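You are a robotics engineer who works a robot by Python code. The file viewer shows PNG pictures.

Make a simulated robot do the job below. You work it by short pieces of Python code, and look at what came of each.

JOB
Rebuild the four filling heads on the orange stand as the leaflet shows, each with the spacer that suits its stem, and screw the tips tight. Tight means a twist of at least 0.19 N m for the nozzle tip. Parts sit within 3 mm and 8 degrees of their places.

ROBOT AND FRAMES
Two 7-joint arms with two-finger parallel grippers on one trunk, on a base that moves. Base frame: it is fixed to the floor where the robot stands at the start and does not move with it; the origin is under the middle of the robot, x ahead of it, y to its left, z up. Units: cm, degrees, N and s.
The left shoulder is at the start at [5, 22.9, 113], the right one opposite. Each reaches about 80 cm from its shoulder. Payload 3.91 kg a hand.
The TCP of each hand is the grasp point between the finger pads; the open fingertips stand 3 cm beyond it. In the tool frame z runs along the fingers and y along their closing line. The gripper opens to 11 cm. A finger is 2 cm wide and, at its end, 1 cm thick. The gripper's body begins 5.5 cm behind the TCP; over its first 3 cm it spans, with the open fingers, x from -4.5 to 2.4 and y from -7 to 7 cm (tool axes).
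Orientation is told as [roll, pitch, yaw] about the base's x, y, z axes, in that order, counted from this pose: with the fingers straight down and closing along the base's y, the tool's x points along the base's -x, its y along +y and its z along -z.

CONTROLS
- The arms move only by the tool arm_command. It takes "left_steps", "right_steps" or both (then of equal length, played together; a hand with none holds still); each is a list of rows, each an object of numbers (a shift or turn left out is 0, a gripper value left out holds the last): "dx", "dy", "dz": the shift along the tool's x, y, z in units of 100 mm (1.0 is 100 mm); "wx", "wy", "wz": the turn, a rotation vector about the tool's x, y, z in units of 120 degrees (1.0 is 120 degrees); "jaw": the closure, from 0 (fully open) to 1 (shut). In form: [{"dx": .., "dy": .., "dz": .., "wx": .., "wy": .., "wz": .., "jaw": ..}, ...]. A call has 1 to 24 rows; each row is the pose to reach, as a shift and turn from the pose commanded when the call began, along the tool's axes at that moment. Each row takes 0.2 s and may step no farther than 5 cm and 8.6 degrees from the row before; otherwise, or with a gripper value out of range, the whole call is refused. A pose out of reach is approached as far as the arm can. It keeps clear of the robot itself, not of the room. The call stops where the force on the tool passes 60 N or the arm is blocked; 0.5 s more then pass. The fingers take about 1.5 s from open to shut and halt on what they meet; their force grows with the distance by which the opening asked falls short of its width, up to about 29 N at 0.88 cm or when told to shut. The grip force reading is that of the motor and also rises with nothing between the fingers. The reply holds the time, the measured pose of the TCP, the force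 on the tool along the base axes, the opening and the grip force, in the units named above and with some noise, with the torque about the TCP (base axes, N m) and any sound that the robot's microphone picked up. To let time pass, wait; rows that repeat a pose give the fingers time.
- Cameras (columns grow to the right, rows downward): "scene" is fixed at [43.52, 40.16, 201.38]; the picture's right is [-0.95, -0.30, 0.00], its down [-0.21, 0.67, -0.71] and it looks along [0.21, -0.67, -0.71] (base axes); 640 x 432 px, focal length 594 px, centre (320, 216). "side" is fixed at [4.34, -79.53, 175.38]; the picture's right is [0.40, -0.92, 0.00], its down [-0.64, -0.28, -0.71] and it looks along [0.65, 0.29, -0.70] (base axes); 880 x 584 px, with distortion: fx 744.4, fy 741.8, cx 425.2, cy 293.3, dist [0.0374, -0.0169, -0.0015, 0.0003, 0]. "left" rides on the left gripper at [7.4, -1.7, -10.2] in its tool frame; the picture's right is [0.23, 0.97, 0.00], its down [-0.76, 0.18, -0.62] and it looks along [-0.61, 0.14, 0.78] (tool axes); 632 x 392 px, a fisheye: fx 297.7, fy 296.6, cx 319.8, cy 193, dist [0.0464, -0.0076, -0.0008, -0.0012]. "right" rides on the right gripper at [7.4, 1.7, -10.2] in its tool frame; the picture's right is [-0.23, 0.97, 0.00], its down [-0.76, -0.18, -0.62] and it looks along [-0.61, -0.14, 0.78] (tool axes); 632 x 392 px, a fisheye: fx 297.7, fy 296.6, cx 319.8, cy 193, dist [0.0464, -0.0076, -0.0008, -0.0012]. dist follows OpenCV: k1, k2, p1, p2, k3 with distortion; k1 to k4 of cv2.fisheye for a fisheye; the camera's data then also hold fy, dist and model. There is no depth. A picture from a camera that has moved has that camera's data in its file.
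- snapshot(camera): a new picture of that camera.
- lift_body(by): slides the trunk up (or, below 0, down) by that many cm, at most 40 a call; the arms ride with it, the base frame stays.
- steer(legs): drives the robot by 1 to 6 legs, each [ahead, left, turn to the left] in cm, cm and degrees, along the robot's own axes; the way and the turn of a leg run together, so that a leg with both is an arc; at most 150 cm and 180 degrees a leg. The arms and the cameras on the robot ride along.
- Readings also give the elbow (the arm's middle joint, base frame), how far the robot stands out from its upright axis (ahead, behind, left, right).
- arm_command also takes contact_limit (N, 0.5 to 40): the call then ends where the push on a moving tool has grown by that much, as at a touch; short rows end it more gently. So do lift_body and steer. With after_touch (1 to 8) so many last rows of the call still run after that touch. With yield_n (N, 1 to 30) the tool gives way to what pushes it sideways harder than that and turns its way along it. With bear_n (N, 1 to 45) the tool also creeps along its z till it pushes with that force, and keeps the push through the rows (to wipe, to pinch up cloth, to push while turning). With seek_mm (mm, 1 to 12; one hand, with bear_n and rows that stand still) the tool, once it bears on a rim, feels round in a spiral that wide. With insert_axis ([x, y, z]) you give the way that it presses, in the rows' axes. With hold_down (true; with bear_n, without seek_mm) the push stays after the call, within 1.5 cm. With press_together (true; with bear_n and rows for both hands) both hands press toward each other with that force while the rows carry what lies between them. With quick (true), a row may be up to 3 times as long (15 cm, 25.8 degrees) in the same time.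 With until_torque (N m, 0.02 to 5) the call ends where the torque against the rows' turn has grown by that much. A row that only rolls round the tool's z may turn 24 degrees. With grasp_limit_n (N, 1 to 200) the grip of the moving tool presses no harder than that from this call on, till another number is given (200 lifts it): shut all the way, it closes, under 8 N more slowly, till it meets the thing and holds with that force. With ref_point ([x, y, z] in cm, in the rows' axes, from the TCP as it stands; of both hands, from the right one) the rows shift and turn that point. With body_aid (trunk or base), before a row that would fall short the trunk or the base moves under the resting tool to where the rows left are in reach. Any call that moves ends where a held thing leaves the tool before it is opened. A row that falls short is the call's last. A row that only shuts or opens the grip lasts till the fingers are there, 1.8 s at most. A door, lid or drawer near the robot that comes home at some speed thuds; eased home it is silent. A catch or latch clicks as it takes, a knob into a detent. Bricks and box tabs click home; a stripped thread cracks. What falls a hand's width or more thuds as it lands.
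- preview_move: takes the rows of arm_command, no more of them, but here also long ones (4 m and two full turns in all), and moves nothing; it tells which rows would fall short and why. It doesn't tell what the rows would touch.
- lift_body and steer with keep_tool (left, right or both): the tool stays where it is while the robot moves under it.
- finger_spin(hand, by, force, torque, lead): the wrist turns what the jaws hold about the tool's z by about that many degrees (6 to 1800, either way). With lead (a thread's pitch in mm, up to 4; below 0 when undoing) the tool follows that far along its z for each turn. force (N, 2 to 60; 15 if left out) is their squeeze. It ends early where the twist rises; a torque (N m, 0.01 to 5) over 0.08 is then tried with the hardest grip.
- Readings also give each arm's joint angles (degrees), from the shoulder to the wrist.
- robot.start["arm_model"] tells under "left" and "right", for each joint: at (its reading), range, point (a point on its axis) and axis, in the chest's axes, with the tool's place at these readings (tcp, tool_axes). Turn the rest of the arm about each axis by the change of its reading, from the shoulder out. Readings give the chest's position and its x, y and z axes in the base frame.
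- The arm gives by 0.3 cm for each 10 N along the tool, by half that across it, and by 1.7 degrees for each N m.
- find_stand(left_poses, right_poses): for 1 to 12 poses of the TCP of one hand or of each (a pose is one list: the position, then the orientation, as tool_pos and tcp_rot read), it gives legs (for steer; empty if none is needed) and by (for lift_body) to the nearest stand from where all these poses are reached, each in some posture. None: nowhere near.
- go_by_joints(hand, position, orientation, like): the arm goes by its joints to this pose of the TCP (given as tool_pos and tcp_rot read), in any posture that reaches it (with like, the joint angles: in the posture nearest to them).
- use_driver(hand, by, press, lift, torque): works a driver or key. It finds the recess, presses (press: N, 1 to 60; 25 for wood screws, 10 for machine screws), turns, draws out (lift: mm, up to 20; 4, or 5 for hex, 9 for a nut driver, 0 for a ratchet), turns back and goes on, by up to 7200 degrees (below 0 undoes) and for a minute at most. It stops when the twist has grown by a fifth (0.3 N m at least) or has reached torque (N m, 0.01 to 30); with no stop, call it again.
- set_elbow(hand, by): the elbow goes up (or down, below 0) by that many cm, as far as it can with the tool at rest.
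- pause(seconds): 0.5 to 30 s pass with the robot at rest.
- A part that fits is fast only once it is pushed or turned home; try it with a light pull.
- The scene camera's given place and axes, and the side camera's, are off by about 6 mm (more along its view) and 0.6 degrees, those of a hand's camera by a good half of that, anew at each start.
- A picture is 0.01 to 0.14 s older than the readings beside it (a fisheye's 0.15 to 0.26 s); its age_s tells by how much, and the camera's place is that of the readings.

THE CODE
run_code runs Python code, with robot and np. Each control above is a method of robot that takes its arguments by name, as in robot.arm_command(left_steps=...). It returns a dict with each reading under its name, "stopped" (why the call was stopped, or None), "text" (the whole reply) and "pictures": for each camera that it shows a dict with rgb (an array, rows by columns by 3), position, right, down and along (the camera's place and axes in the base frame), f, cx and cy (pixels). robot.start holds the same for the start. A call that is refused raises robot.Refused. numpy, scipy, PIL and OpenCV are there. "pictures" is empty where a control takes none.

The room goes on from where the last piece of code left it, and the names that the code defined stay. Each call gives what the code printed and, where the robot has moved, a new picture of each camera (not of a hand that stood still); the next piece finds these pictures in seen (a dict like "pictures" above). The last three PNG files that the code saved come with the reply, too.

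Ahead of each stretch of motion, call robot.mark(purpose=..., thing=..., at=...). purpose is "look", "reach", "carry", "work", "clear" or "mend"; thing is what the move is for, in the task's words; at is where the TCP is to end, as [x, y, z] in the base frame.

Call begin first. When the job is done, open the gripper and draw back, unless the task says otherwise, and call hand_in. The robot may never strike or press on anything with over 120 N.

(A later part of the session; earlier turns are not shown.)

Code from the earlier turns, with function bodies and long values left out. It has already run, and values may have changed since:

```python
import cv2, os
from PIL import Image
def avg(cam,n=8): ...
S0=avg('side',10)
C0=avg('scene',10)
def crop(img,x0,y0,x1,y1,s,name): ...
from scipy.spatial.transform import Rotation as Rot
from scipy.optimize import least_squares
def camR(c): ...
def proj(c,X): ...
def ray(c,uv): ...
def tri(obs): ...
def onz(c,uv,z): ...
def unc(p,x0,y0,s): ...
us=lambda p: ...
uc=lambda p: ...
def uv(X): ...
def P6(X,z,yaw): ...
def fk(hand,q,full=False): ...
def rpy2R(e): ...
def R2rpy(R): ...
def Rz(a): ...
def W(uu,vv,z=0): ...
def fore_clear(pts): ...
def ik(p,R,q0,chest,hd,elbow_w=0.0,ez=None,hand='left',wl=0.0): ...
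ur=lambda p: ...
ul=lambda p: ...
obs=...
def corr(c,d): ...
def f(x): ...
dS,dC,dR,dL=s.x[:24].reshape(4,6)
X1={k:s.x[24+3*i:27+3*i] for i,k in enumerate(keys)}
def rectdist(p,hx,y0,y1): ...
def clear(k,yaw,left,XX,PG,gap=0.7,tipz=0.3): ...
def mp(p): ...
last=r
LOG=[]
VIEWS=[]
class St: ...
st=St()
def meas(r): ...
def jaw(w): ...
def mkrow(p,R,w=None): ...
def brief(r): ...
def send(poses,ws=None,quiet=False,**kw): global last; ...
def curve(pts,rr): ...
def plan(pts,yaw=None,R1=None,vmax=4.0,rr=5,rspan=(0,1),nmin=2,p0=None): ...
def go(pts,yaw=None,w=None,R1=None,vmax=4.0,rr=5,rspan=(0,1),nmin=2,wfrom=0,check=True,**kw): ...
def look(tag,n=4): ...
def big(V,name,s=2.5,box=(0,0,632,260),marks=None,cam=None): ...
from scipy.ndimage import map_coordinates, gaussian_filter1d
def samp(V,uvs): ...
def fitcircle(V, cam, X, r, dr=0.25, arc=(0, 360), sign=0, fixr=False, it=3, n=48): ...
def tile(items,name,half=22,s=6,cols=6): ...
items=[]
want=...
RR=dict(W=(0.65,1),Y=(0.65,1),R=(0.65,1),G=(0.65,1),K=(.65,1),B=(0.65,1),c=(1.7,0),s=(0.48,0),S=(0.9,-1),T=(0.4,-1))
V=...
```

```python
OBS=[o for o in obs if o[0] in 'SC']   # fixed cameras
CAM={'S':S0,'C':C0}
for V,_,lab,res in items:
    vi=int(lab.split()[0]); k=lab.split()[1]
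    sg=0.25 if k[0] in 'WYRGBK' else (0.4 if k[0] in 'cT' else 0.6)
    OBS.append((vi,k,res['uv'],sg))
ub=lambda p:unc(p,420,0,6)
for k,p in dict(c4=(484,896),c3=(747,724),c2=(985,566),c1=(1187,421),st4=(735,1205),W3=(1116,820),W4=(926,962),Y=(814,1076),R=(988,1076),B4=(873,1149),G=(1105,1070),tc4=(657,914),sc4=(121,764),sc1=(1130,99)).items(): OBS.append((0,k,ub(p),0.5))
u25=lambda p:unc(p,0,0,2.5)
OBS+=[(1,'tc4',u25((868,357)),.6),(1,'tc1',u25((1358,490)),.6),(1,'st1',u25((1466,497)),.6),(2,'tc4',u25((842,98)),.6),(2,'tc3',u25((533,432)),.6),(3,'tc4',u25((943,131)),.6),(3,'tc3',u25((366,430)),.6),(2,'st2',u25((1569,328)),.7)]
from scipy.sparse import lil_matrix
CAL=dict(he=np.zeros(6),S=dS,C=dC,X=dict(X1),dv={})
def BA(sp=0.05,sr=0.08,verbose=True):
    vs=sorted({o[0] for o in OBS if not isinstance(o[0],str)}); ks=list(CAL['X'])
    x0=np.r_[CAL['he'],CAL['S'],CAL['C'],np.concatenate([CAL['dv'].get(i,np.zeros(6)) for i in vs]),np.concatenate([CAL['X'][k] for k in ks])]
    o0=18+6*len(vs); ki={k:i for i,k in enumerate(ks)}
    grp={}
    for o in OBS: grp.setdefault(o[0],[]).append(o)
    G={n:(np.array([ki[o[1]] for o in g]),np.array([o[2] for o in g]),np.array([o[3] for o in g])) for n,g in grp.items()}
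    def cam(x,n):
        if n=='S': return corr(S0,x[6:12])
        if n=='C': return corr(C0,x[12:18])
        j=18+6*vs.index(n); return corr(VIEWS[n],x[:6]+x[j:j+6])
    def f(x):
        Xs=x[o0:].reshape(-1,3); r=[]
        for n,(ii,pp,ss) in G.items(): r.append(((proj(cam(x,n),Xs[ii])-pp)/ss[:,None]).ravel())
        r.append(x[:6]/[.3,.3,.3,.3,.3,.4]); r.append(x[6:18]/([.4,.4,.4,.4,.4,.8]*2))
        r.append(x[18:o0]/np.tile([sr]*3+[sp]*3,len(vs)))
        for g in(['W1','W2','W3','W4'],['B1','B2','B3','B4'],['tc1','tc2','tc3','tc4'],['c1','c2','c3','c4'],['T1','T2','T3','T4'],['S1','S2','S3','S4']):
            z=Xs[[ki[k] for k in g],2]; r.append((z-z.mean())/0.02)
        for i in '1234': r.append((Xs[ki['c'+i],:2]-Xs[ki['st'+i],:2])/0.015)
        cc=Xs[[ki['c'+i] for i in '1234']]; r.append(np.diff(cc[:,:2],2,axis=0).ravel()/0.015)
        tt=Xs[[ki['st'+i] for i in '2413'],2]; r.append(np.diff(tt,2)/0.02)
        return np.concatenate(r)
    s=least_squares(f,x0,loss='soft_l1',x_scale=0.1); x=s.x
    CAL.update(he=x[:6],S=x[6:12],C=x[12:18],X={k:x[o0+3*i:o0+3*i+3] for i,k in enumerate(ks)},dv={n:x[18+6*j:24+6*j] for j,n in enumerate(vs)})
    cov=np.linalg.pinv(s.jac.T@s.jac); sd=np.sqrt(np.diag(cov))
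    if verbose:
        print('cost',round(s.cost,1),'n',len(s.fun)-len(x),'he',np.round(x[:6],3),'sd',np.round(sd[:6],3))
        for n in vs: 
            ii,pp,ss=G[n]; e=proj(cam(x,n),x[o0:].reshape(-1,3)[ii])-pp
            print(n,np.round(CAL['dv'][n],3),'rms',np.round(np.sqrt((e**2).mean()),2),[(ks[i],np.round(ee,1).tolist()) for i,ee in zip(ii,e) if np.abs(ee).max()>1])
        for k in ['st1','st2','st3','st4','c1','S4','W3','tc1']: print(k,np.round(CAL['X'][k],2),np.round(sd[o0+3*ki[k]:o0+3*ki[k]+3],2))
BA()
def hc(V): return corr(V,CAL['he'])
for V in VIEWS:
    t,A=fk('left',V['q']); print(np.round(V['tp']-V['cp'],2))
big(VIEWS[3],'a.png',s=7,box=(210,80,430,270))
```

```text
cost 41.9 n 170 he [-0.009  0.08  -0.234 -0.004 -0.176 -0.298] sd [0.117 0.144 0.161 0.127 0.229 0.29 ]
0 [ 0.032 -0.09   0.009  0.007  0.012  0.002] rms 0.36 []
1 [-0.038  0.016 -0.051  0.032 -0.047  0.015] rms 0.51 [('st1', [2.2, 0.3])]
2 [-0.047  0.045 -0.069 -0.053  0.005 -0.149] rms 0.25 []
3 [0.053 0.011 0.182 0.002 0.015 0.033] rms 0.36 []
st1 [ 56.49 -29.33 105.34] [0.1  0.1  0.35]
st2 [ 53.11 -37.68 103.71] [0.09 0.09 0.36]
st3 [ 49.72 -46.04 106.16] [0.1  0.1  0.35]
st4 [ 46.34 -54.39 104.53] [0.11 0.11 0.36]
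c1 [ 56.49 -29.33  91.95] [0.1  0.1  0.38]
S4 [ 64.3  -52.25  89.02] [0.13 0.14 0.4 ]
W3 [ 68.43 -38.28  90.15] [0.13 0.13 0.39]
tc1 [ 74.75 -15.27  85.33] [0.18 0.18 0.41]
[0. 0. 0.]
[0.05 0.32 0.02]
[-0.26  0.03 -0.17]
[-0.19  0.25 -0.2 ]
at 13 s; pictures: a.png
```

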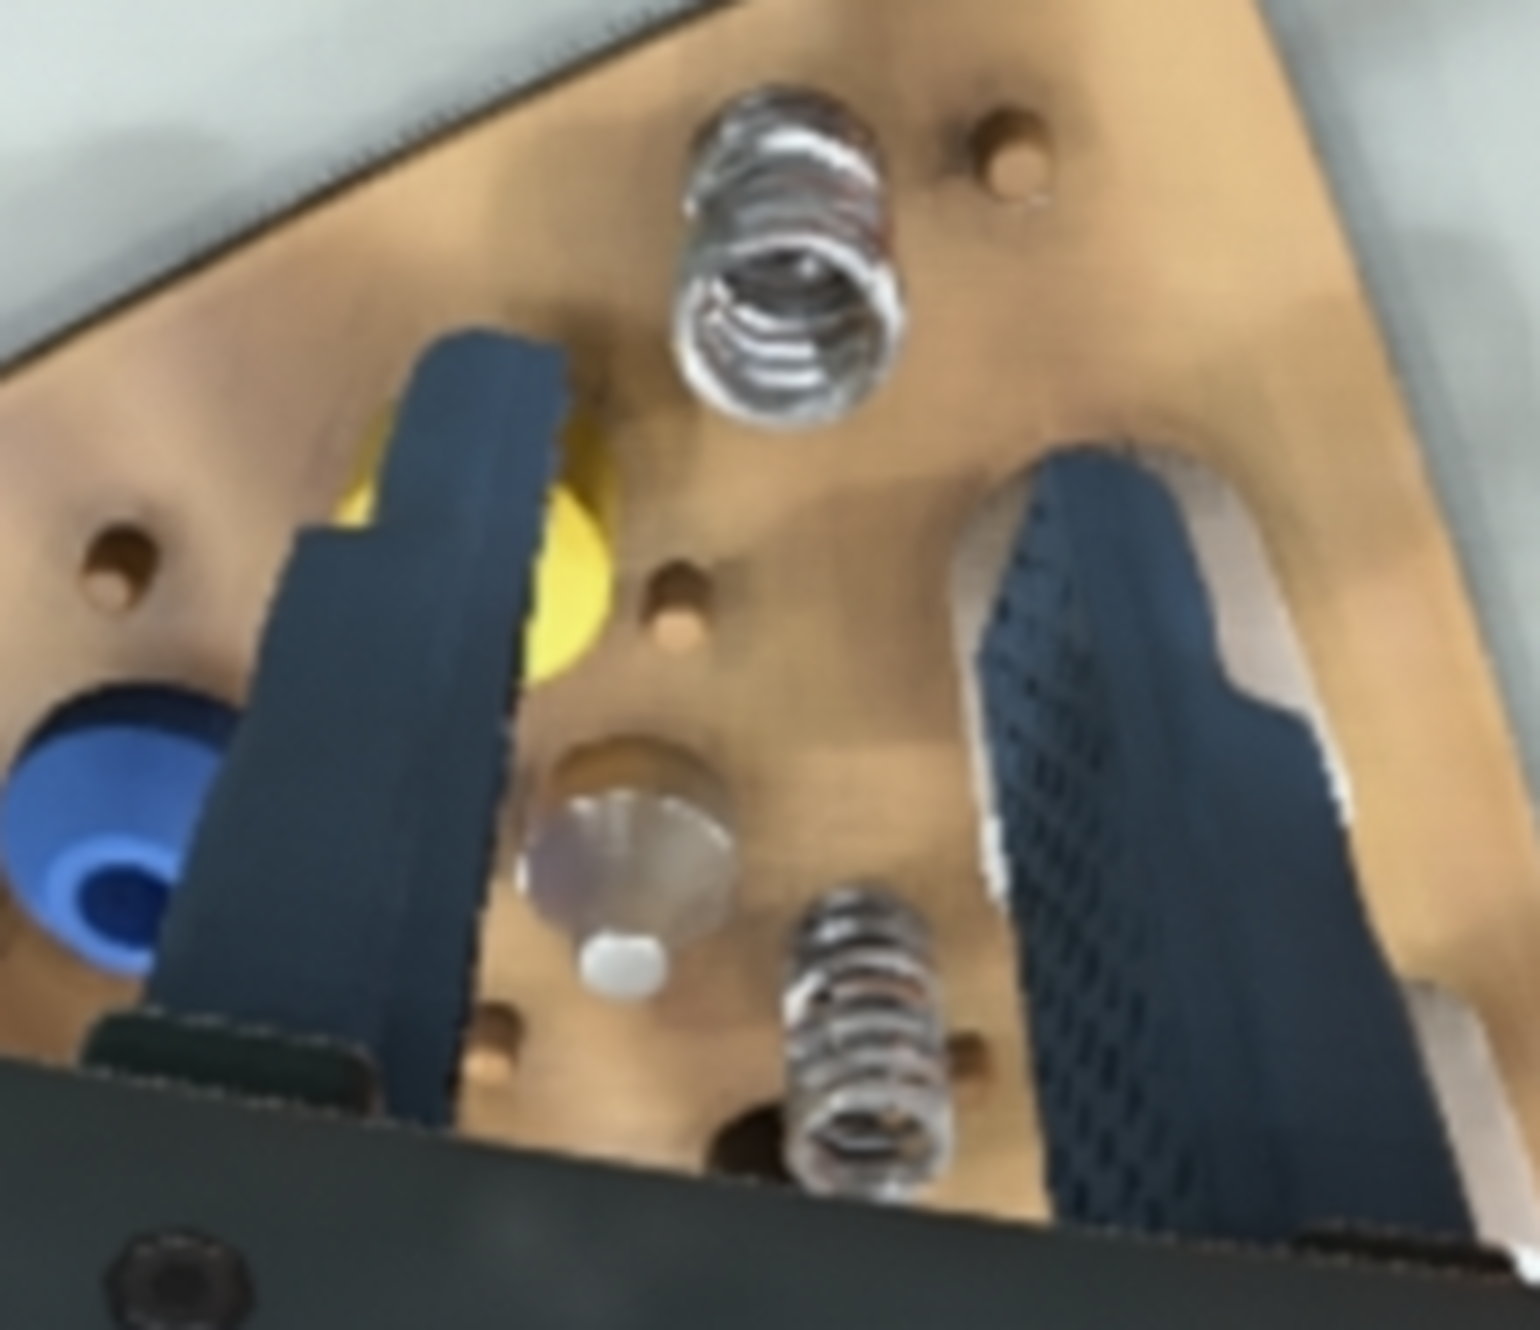

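```python
Rct=Rot.from_matrix([camR(V)@V['tR'] for V in VIEWS]).mean().as_matrix(); print(Rct)
pct=np.array([7.4,-1.7,-10.2])
TC=dict(VIEWS[0]); TC.pop('rgb'); TC.pop('flt'); TC['position']=pct; TC['right'],TC['down'],TC['along']=Rct
def fingermarks(w): 
    return {'':0} and {('%s%s'%(a,b)):np.array([x,y,3.0]) for a,x in(('f',1),('b',-1)) for b,y in(('L',-w/2),('R',w/2))}
def twin(V,name,cam,boxes,s=10):
    T=[]
    for i,b in enumerate(boxes):
        big(V,'tmp.png',s=s,box=b,marks=fingermarks(V['w']),cam=cam); T.append(np.array(Image.open('tmp.png')))
    os.remove('tmp.png'); Image.fromarray(np.hstack(T)).save(name)
twin(VIEWS[0],'a.png',hc(TC),[(170,100,240,200),(400,140,470,240)])
twin(VIEWS[1],'b.png',hc(TC),[(240,110,310,210),(335,125,405,225)])
for w in (11,3.37): print({k:np.round(proj(hc(TC),X)[0],1) for k,X in fingermarks(w).items()})
```

```text
[[ 2.28627485e-01  9.73513967e-01  1.69049752e-04]
 [-7.62000978e-01  1.79062219e-01 -6.22327270e-01]
 [-6.05874560e-01  1.42152302e-01  7.82757140e-01]]
{'fL': array([216. , 116.4]), 'fR': array([422.4, 158.2]), 'bL': array([214.6, 150.1]), 'bR': array([408.5, 186.7])}
{'fL': array([290.8, 129.6]), 'fR': array([356.1, 143. ]), 'bL': array([284.4, 162.6]), 'bR': array([345.4, 174.1])}
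at 13 s; pictures: a.png, b.png
```

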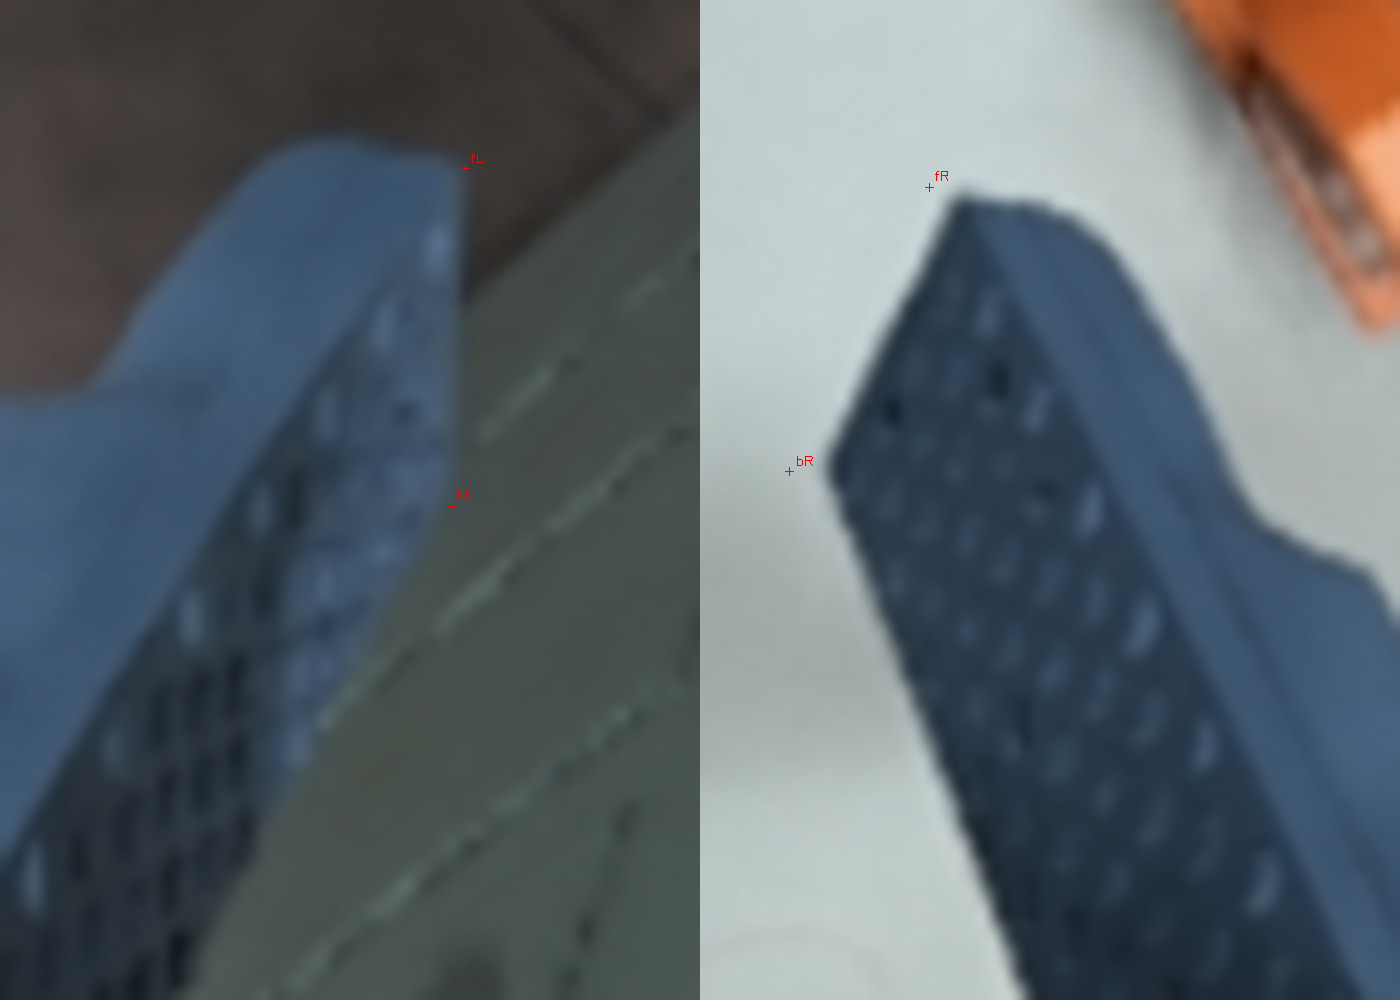

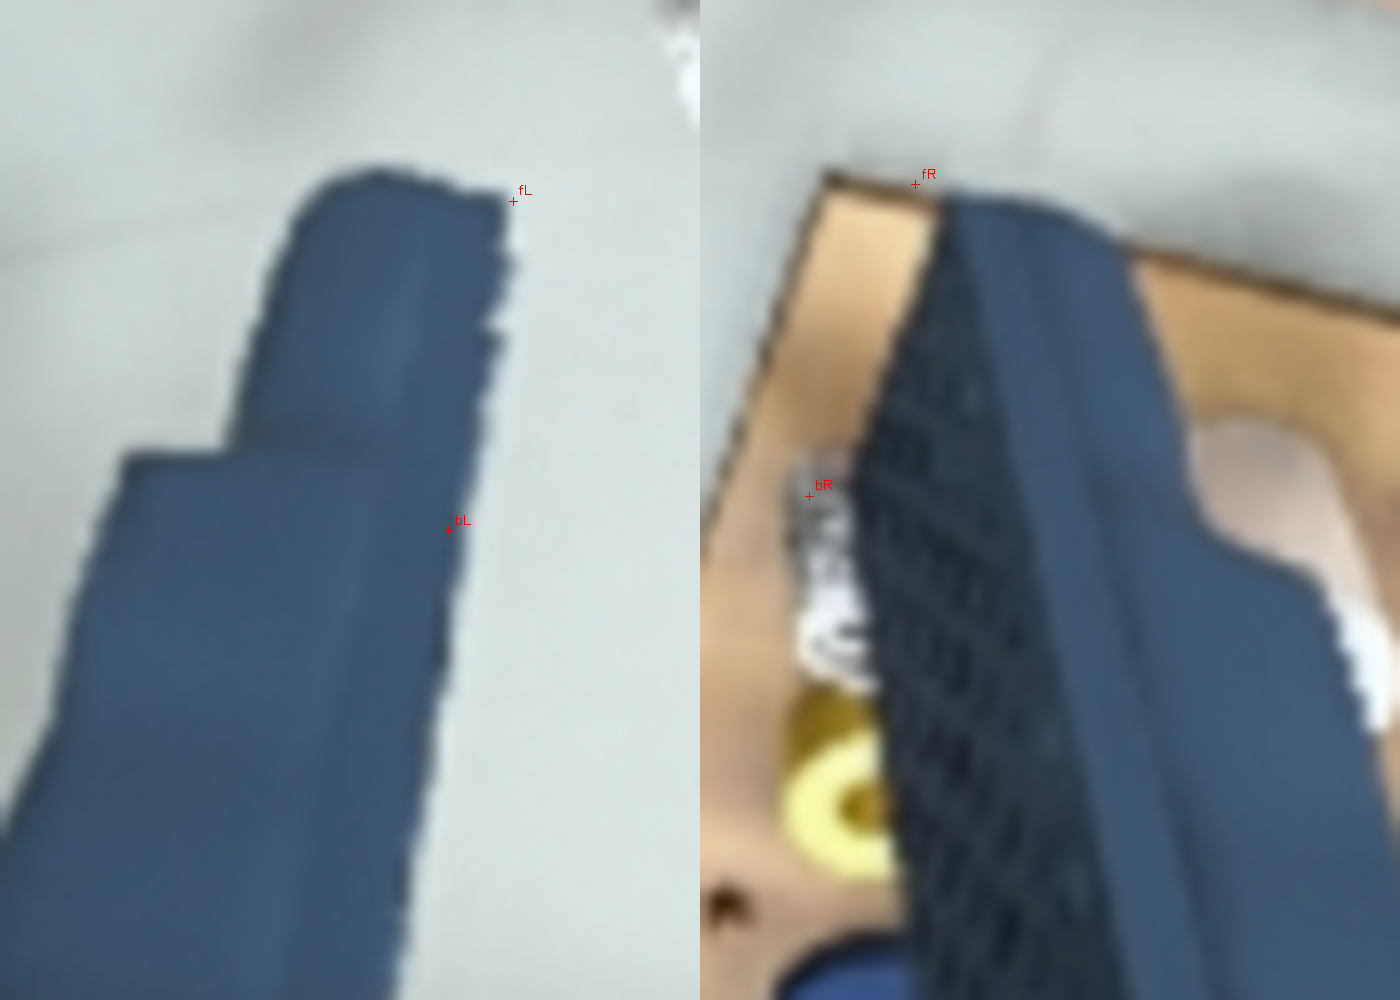

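```python
FOBS=[(11,1,-1,unc((466,158),170,100,10)),(11,-1,-1,unc((447,500),170,100,10)),(11,1,1,unc((262,193),400,140,10)),(11,-1,1,unc((128,465),400,140,10)),
      (3.37,1,-1,unc((508,195),240,110,10)),(3.37,1,1,unc((245,192),335,125,10)),(3.37,-1,1,unc((153,490),335,125,10))]
CAL['fg']=np.zeros(2)
def BA(sp=0.06,sr=0.08,verbose=True):
    vs=sorted({o[0] for o in OBS if not isinstance(o[0],str)}); ks=list(CAL['X'])
    x0=np.r_[CAL['he'],CAL['S'],CAL['C'],np.concatenate([CAL['dv'].get(i,np.zeros(6)) for i in vs]),np.concatenate([CAL['X'][k] for k in ks]),CAL['fg']]
    o0=18+6*len(vs); ki={k:i for i,k in enumerate(ks)}
    grp={}
    for o in OBS: grp.setdefault(o[0],[]).append(o)
    G={n:(np.array([ki[o[1]] for o in g]),np.array([o[2] for o in g]),np.array([o[3] for o in g])) for n,g in grp.items()}
    fp=np.array([o[3] for o in FOBS])
    def cam(x,n):
        if n=='S': return corr(S0,x[6:12])
        if n=='C': return corr(C0,x[12:18])
        j=18+6*vs.index(n); return corr(VIEWS[n],x[:6]+x[j:j+6])
    def fres(x): return proj(corr(TC,x[:6]),[[a*(1+x[-1]),b*(w/2+x[-2]),3.0] for w,a,b,_ in FOBS])-fp
    def f(x):
        Xs=x[o0:-2].reshape(-1,3); r=[]
        for n,(ii,pp,ss) in G.items(): r.append(((proj(cam(x,n),Xs[ii])-pp)/ss[:,None]).ravel())
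        r.append(fres(x).ravel()/0.4); r.append(x[-2:]/0.1)
        r.append(x[:6]/[.3,.3,.3,.3,.3,.4]); r.append(x[6:18]/([.4,.4,.4,.4,.4,.8]*2))
        r.append(x[18:o0]/np.tile([sr]*3+[sp]*3,len(vs)))
        for g in(['W1','W2','W3','W4'],['B1','B2','B3','B4'],['tc1','tc2','tc3','tc4'],['c1','c2','c3','c4'],['T1','T2','T3','T4'],['S1','S2','S3','S4']):
            z=Xs[[ki[k] for k in g],2]; r.append((z-z.mean())/0.02)
        for i in '1234': r.append((Xs[ki['c'+i],:2]-Xs[ki['st'+i],:2])/0.015)
        cc=Xs[[ki['c'+i] for i in '1234']]; r.append(np.diff(cc[:,:2],2,axis=0).ravel()/0.015)
        tt=Xs[[ki['st'+i] for i in '2413'],2]; r.append(np.diff(tt,2)/0.02)
        return np.concatenate(r)
    s=least_squares(f,x0,loss='soft_l1',x_scale=0.1); x=s.x
    CAL.update(he=x[:6],S=x[6:12],C=x[12:18],fg=x[-2:],X={k:x[o0+3*i:o0+3*i+3] for i,k in enumerate(ks)},dv={n:x[18+6*j:24+6*j] for j,n in enumerate(vs)})
    cov=np.linalg.pinv(s.jac.T@s.jac); sd=np.sqrt(np.diag(cov))
    if verbose:
        print('cost',round(s.cost,1),'n',len(s.fun)-len(x),'he',np.round(x[:6],3),'sd',np.round(sd[:6],3),'fg',np.round(x[-2:],3),np.round(fres(x),1).tolist())
        for n in vs: 
            ii,pp,ss=G[n]; e=proj(cam(x,n),x[o0:-2].reshape(-1,3)[ii])-pp
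            print(n,np.round(CAL['dv'][n],3),'rms',np.round(np.sqrt((e**2).mean()),2),[(ks[i],np.round(ee,1).tolist()) for i,ee in zip(ii,e) if np.abs(ee).max()>1])
        for k in ['st1','st2','st3','st4','c1','S4','W3','tc1']: print(k,np.round(CAL['X'][k],2),np.round(sd[o0+3*ki[k]:o0+3*ki[k]+3],2))
BA()
def toolpose(c,he=False):
    # tool pose from a nominal hand camera pose
    Rt=camR(c).T@Rct; return np.array(c['position'])-Rt@pct,Rt
for i,V in enumerate(VIEWS):
    p,Rt=toolpose(V); p2,R2=toolpose(corr(V,CAL['dv'][i]))
    print('cam-cmd',np.round(p-V['cp'],2),np.round(R2rpy(Rt)-R2rpy(V['cR']),2),'| BA-cmd',np.round(p2-V['cp'],2),np.round(R2rpy(R2)-R2rpy(V['cR']),2),'| read-cmd',np.round(V['tp']-V['cp'],2))
print({k:np.round(x,2).tolist() for k,x in CAL['X'].items()})
```

```text
cost 47.2 n 184 he [ 0.004  0.078 -0.249 -0.108 -0.155 -0.307] sd [0.111 0.113 0.103 0.034 0.033 0.083] fg [ 0.118 -0.029] [[-0.4, 0.7], [0.2, -0.7], [0.0, -0.2], [-0.2, 0.2], [0.1, 0.2], [1.0, -0.3], [-0.4, 0.1]]
0 [ 0.039 -0.111  0.001  0.016  0.022  0.002] rms 0.36 []
1 [-0.025  0.012 -0.056  0.063 -0.047  0.016] rms 0.5 [('st1', [2.2, 0.3])]
2 [-0.044  0.036 -0.061 -0.053  0.008 -0.152] rms 0.23 []
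3 [ 0.032  0.01   0.216  0.002 -0.004  0.035] rms 0.36 []
st1 [ 56.55 -29.35 105.34] [0.08 0.09 0.1 ]
st2 [ 53.15 -37.72 103.71] [0.07 0.07 0.1 ]
st3 [ 49.75 -46.09 106.15] [0.06 0.06 0.1 ]
st4 [ 46.37 -54.47 104.52] [0.07 0.06 0.1 ]
c1 [ 56.55 -29.35  91.92] [0.08 0.09 0.11]
S4 [ 64.37 -52.33  89.  ] [0.09 0.07 0.15]
W3 [ 68.51 -38.32  90.13] [0.09 0.09 0.13]
tc1 [ 74.85 -15.26  85.3 ] [0.14 0.16 0.15]
cam-cmd [-0.13  0.    0.05] [-0.07  0.02  0.13] | BA-cmd [-0.09 -0.    0.06] [0.03 0.   0.2 ] | read-cmd [0. 0. 0.]
cam-cmd [0.1  0.13 0.08] [0.12 0.21 0.4 ] | BA-cmd [0.08 0.19 0.03] [0.14 0.24 0.35] | read-cmd [0.05 0.32 0.02]
cam-cmd [-0.07  0.14 -0.19] [ 0.25 -0.16  0.01] | BA-cmd [-0.13  0.05 -0.07] [ 0.25 -0.12 -0.06] | read-cmd [-0.26  0.03 -0.17]
cam-cmd [-0.06  0.14 -0.23] [ 0.2  -0.26 -0.18] | BA-cmd [-0.04  0.15 -0.26] [ 0.07 -0.33 -0.02] | read-cmd [-0.19  0.25 -0.2 ]
{'st1': [56.55, -29.35, 105.34], 'st2': [53.15, -37.72, 103.71], 'st3': [49.75, -46.09, 106.15], 'st4': [46.37, -54.47, 104.52], 'W1': [84.54, -32.69, 90.13], 'W2': [73.87, -28.12, 90.13], 'W3': [68.51, -38.32, 90.13], 'W4': [65.5, -46.69, 90.12], 'B1': [83.37, -21.69, 87.45], 'B2': [80.23, -27.44, 87.45], 'B3': [77.9, -37.78, 87.45], 'B4': [75.1, -52.83, 87.45], 'G': [82.67, -43.66, 88.26], 'R': [78.73, -47.49, 86.66], 'K': [74.83, -42.78, 89.01], 'Y': [68.98, -52.41, 87.43], 'T1': [76.7, -18.04, 88.1], 'T2': [87.74, -28.47, 88.1], 'T3': [70.72, -33.92, 88.1], 'T4': [71.54, -48.42, 88.11], 'S1': [88.89, -23.13, 89.0], 'S2': [75.04, -21.47, 89.0], 'S3': [71.26, -44.99, 89.0], 'S4': [64.37, -52.33, 89.0], 'tc1': [74.85, -15.26, 85.3], 'tc2': [94.19, -23.26, 85.3], 'tc3': [78.59, -60.26, 85.3], 'tc4': [59.28, -52.08, 85.29], 'sc1': [53.4, -21.21, 85.88], 'sc2': [64.48, -25.56, 85.88], 'sc3': [49.25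, -62.69, 85.92], 'sc4': [38.38, -58.15, 85.81], 'c1': [56.55, -29.35, 91.92], 'c2': [53.15, -37.72, 91.92], 'c3': [49.75, -46.09, 91.93], 'c4': [46.36, -54.47, 91.91]}
at 13 s; pictures: none, as the robot has not moved
```

```python
def TCc(): return corr(TC,CAL['he'])
def intool(uvp,z):
    c=TCc(); d=ray(c,uvp); return c['position']+d*(z-c['position'][2])/d[2]
V=VIEWS[3]; o=[o for o in OBS if o[0]==3 and o[1]=='S4'][0]
pa,Ra=toolpose(corr(V,CAL['dv'][3])); loc=Ra.T@(CAL['X']['S4']-pa); print(loc,intool(o[2],loc[2]))
off=pa-st.p; print('offset',off)
tgt=CAL['X']['S4'].copy(); tgt[2]=90.4
robot.mark(purpose='reach',thing='first spring',at=[float(x) for x in tgt])
c=tgt-off
r=go([[c[0],c[1],93.0],c],vmax=1.5,rr=1,contact_limit=6)
V=look('at S4 open')
big(V,'a.png',s=7,box=(210,80,430,270),marks={'top':np.array([0,0,1.4]),'bot':np.array([0,0,5.0])},cam=TCc())
```

```text
[ 0.36747499 -0.03171982  5.24587338] [ 0.37025608 -0.03247461  5.24587338]
offset [-0.04372754  0.1538767  -0.25521577]
t 14.7 pos [64.38, -52.4, 90.59] rot [0.1, -0.2, 28.0] F [-0.5, 0.7, -0.5] T [-0.01, 0.01, 0.01] w 3.37 0.1 stop None
   cmd [ 64.41 -52.48  90.66] [ 0.  0. 28.] q [83.6, 61.3, -99.9, 74.1, 91.2, -74.5, 116.1] elb [ 65.7   1.3 118.1] chest [8.4, -15.35, 119.98]
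   >> left joints allow a turn about the tool's z of: [280.0, -50.0]
at 15 s; pictures: scene, left, side, a.png
```

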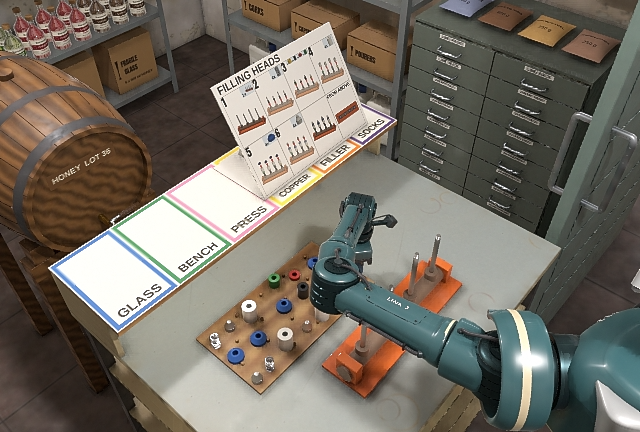

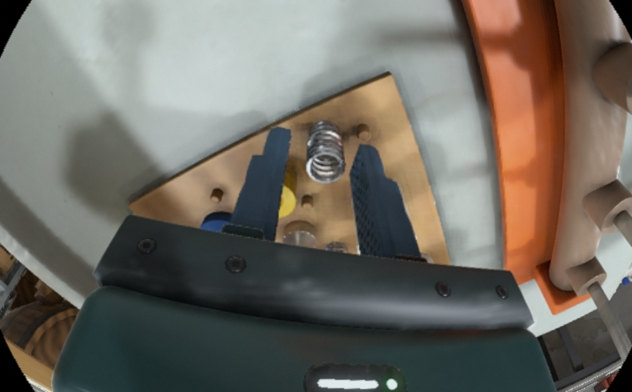

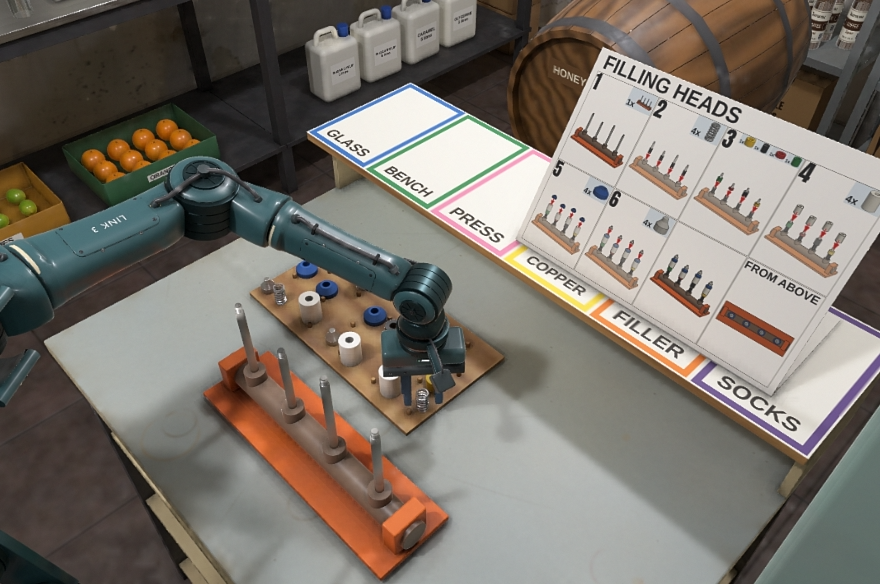

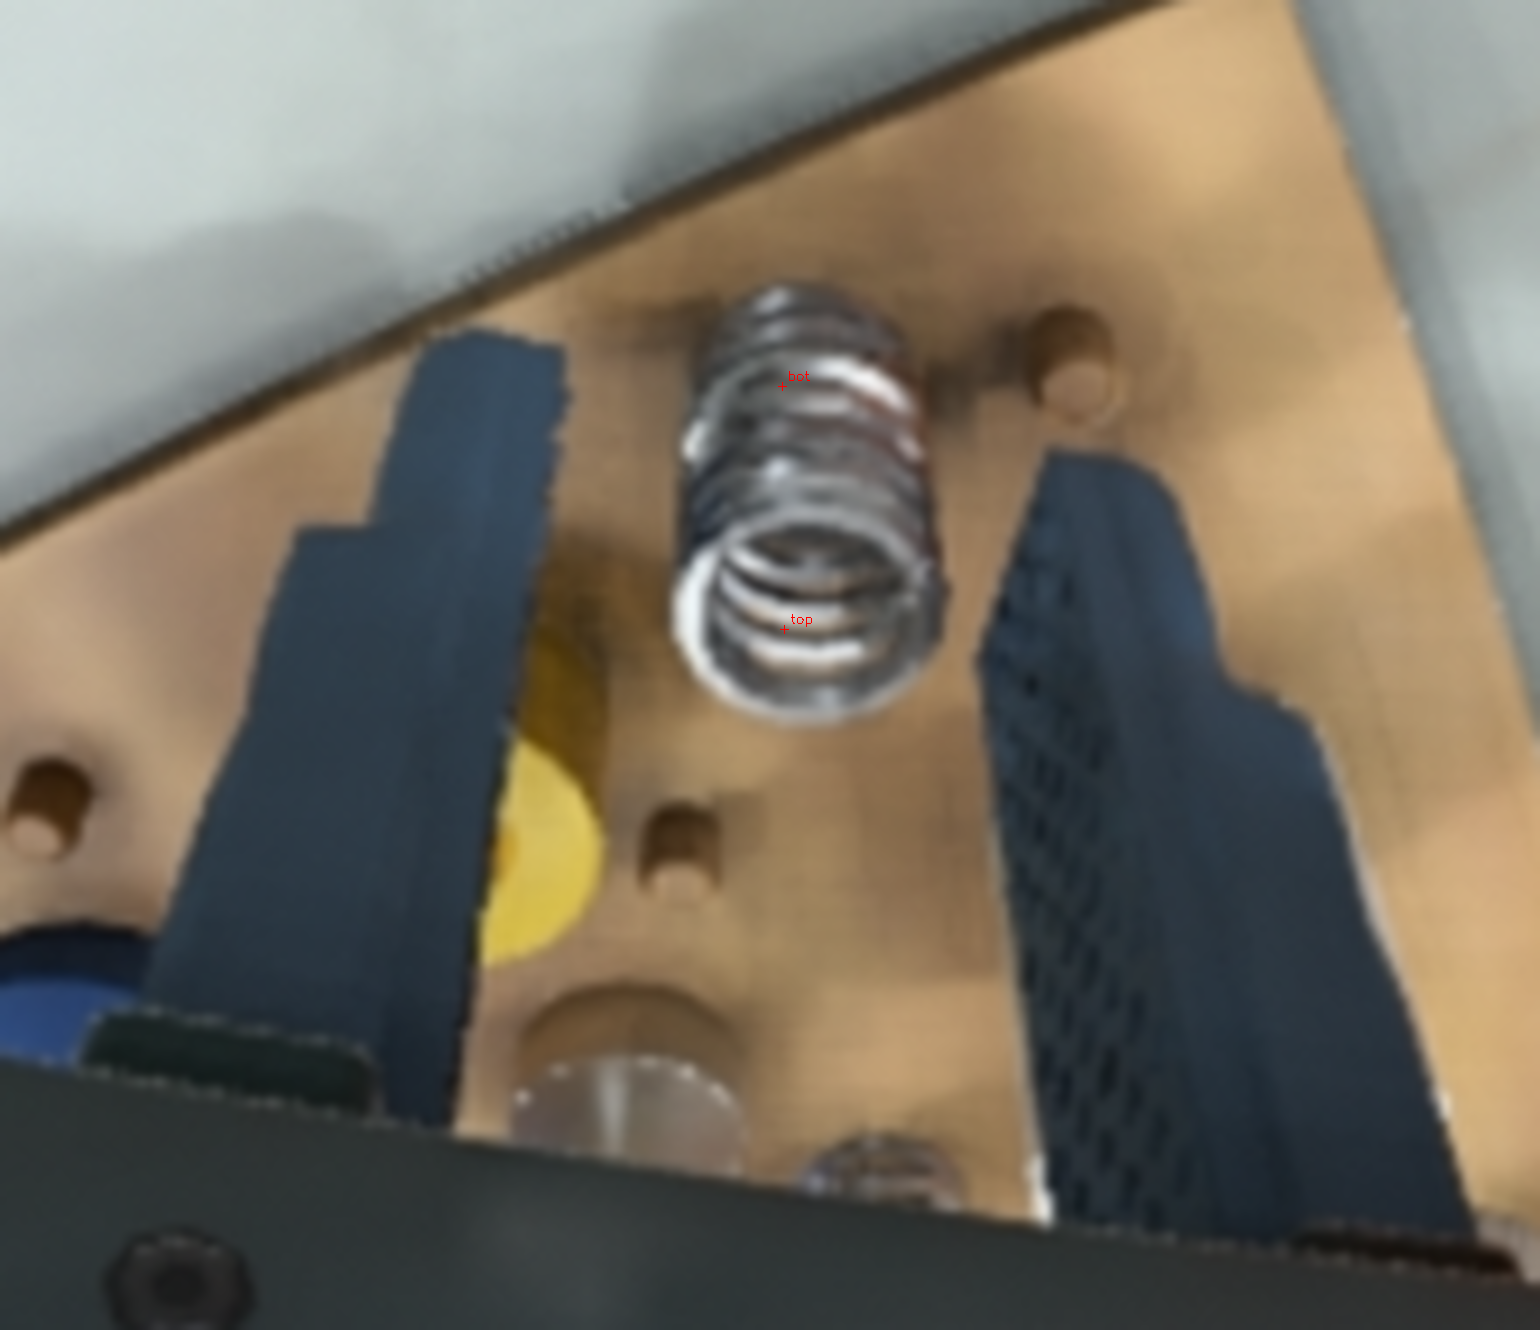

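```python
def grip(w,**kw): return send([(st.p,st.R)],[w],**kw)
res=fitcircle(V,TCc(),[0.05,0.14,1.55],0.92,dr=0.2,sign=0); print(res['X'],res['r'])
r=grip(0,grasp_limit_n=15)
V=look('S4 held')
res=fitcircle(V,TCc(),[0.05,0.0,1.55],0.92,dr=0.2,sign=0); print(res['X'],res['r'])
print(toolpose(V)[0])
big(V,'a.png',s=9,box=(250,90,400,230),marks={'top':np.array([0,0,1.55]),'bot':np.array([0,0,5.15])},cam=TCc())
```

```text
[0.03060594 0.16959429 1.55      ] 0.9084761352752446
t 15.9 pos [64.38, -52.39, 90.59] rot [0.1, -0.2, 28.5] F [0.2, 0.2, -0.3] T [0.01, -0.02, -0.02] w 1.91 12.8 stop None
   cmd [ 64.41 -52.48  90.66] [ 0.  0. 28.] q [83.6, 61.3, -99.9, 74.1, 91.1, -74.4, 116.6] elb [ 65.5   1.3 117.5] chest [8.39, -15.35, 119.98]
   >> left joints allow a turn about the tool's z of: [280.0, -50.0]
[ 0.03758158 -0.00891825  1.55      ] 0.8531766440725956
[ 64.54370325 -52.42473213  90.71903818]
at 16 s; pictures: scene, left, side, a.png
```

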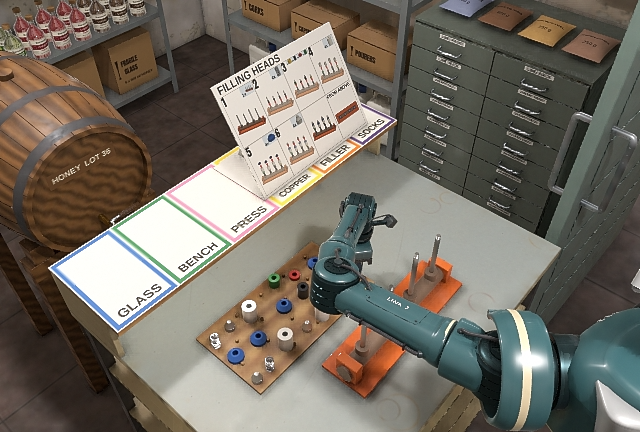

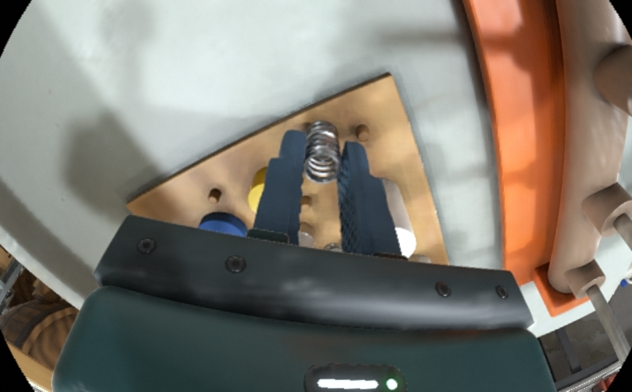

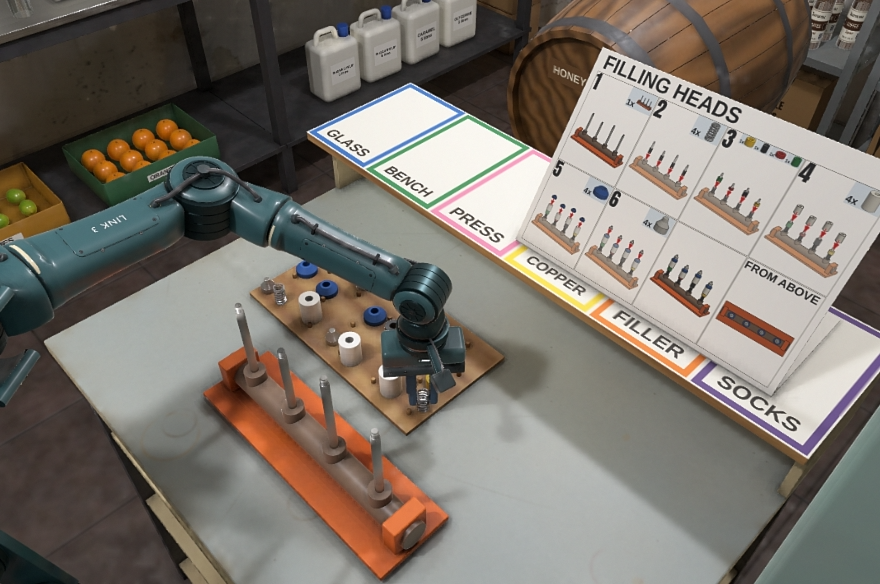

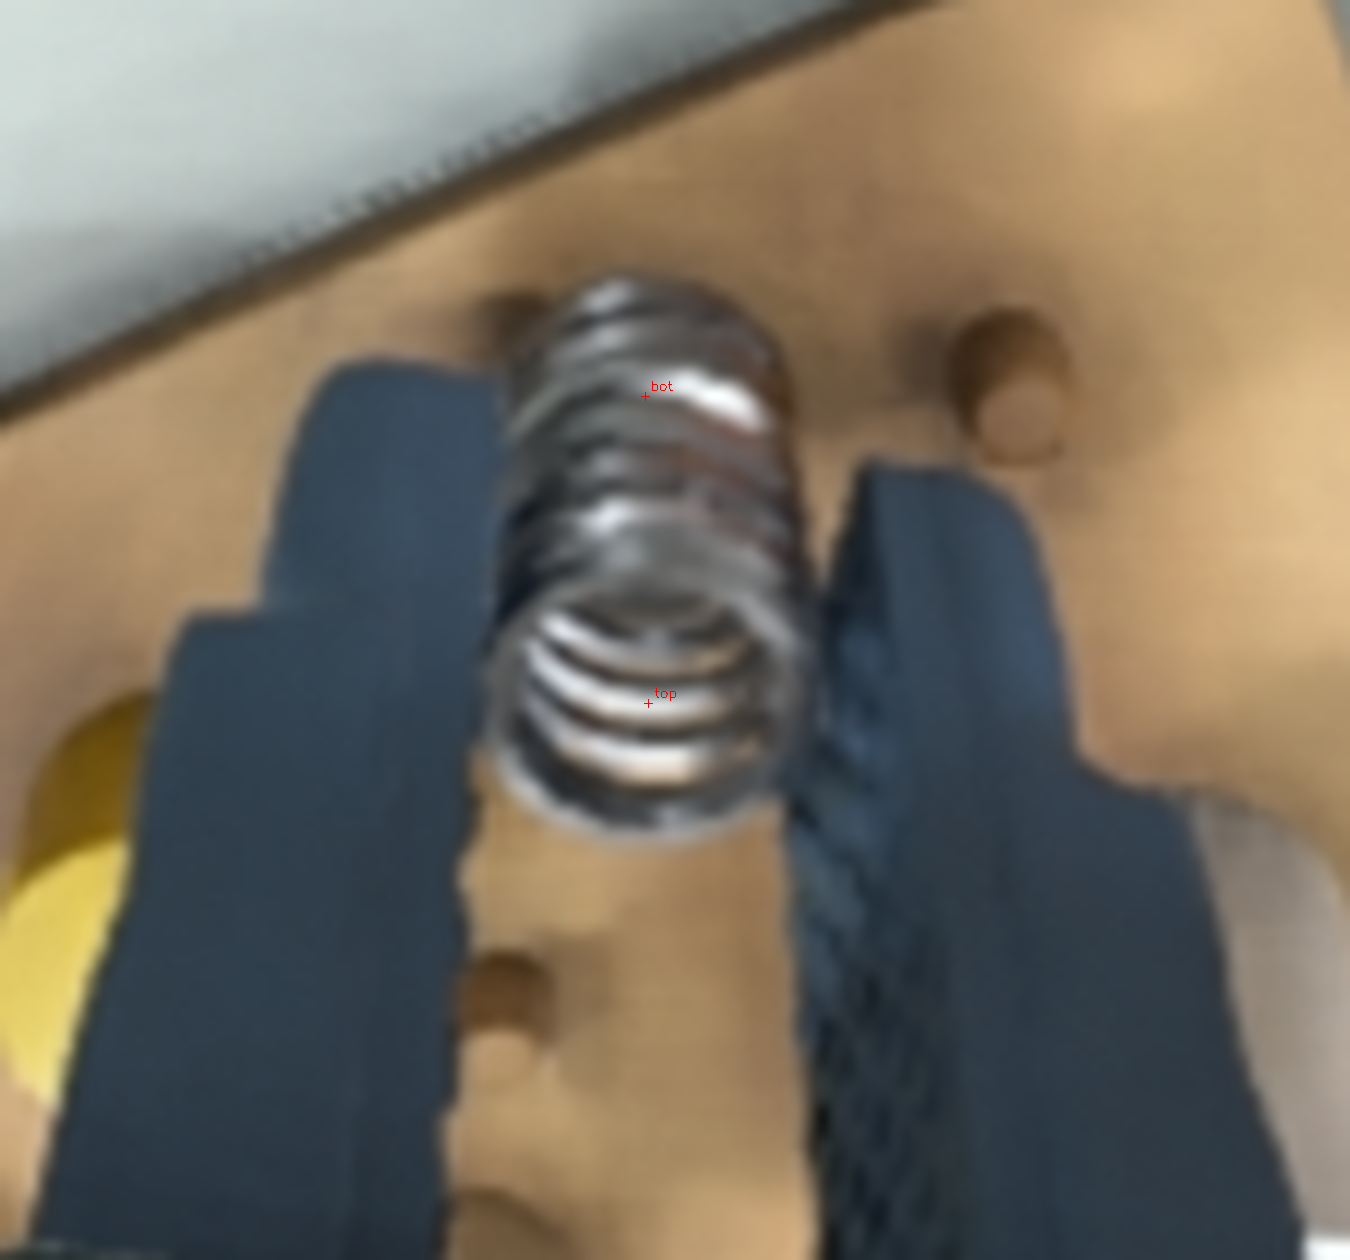

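```python
def fromtool(V):
    V['position']=V['tp']+V['tR']@pct; M=Rct@V['tR'].T; V['right'],V['down'],V['along']=M
for V in VIEWS: fromtool(V)
def look(tag,n=4):
    V=avg('left',n); V['tp'],V['tR']=meas(last); V['cp'],V['cR']=st.p.copy(),st.R.copy(); V['tag']=tag; V['w']=last['left_grip_width']; V['q']=last['left_joint angles']
    fromtool(V); VIEWS.append(V); V['i']=len(VIEWS)-1; return V
V=VIEWS[4]; res=fitcircle(V,TCc(),[0.05,0.14,1.55],0.92,dr=0.2,sign=0); OBS.append((4,'S4',res['uv'],0.6))
OBS.append((4,'tc4',np.array([389.5,72.5]),1.0))
CAL['dv']={}
BA(sp=0.03,sr=0.06)
```

```text
cost 48.3 n 188 he [-0.042  0.04  -0.258 -0.12  -0.142 -0.306] sd [0.101 0.091 0.093 0.028 0.03  0.078] fg [ 0.118 -0.029] [[-0.4, 0.6], [0.1, -0.7], [0.0, -0.2], [-0.2, 0.1], [0.1, 0.2], [1.0, -0.3], [-0.3, 0.1]]
0 [ 0.01  -0.042  0.04   0.006 -0.002  0.   ] rms 0.38 []
1 [-0.017  0.02  -0.033 -0.012 -0.013  0.003] rms 0.52 [('st1', [2.1, 0.5])]
2 [ 0.006 -0.013 -0.115  0.01   0.041 -0.02 ] rms 0.3 []
3 [ 0.007  0.062  0.07  -0.027 -0.008  0.015] rms 0.37 [('tc3', [-1.1, 0.6])]
4 [-0.004 -0.016 -0.006  0.016 -0.004 -0.002] rms 0.54 [('tc4', [1.1, 0.2])]
st1 [ 56.43 -29.45 105.38] [0.06 0.07 0.08]
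st2 [ 53.05 -37.76 103.75] [0.05 0.05 0.09]
st3 [ 49.66 -46.07 106.2 ] [0.05 0.04 0.09]
st4 [ 46.29 -54.39 104.57] [0.05 0.04 0.08]
c1 [ 56.43 -29.45  92.05] [0.06 0.07 0.09]
S4 [ 64.21 -52.3   89.14] [0.06 0.05 0.12]
W3 [ 68.32 -38.38  90.25] [0.07 0.07 0.1 ]
tc1 [ 74.66 -15.45  85.42] [0.12 0.14 0.12]
at 16 s; pictures: none, as the robot has not moved
```

```python
XX=CAL['X']
s4=XX['st4']; tgt=np.array([s4[0],s4[1],s4[2]+5.15+1.2])
robot.mark(purpose='carry',thing='spring onto the right-hand stem',at=[float(s4[0]),float(s4[1]),100.0])
c=tgt-np.array([0.0,0.25,0.0])
r=go([[64.4,-52.5,97],[61,-52.8,114],[c[0],c[1],114],c],yaw=-22,rr=[3,9,2.5],rspan=(0.1,0.85))
V=look('S4 over st4')
big(V,'a.png',s=7,box=(240,30,470,220),marks=XX,cam=hc(V))
print('err',V['tp']-tgt)
```

```text
t 18.9 pos [46.24, -54.45, 111.07] rot [0.1, -0.3, -21.9] F [0.0, 0.5, -0.3] T [-0.01, 0.0, 0.0] w 1.9 13.1 stop None
   cmd [ 46.29 -54.64 110.92] [  0.   0. -22.] q [104.2, 51.9, -91.6, 96.0, 99.6, -98.7, 98.2] elb [ 65.2  -3.4 125.6] chest [8.37, -15.22, 120.31]
   >> left joints allow a turn about the tool's z of: [270.0, -70.0]
err [-0.05213391 -0.05816023  0.15409961]
at 19 s; pictures: scene, left, side, a.png
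```

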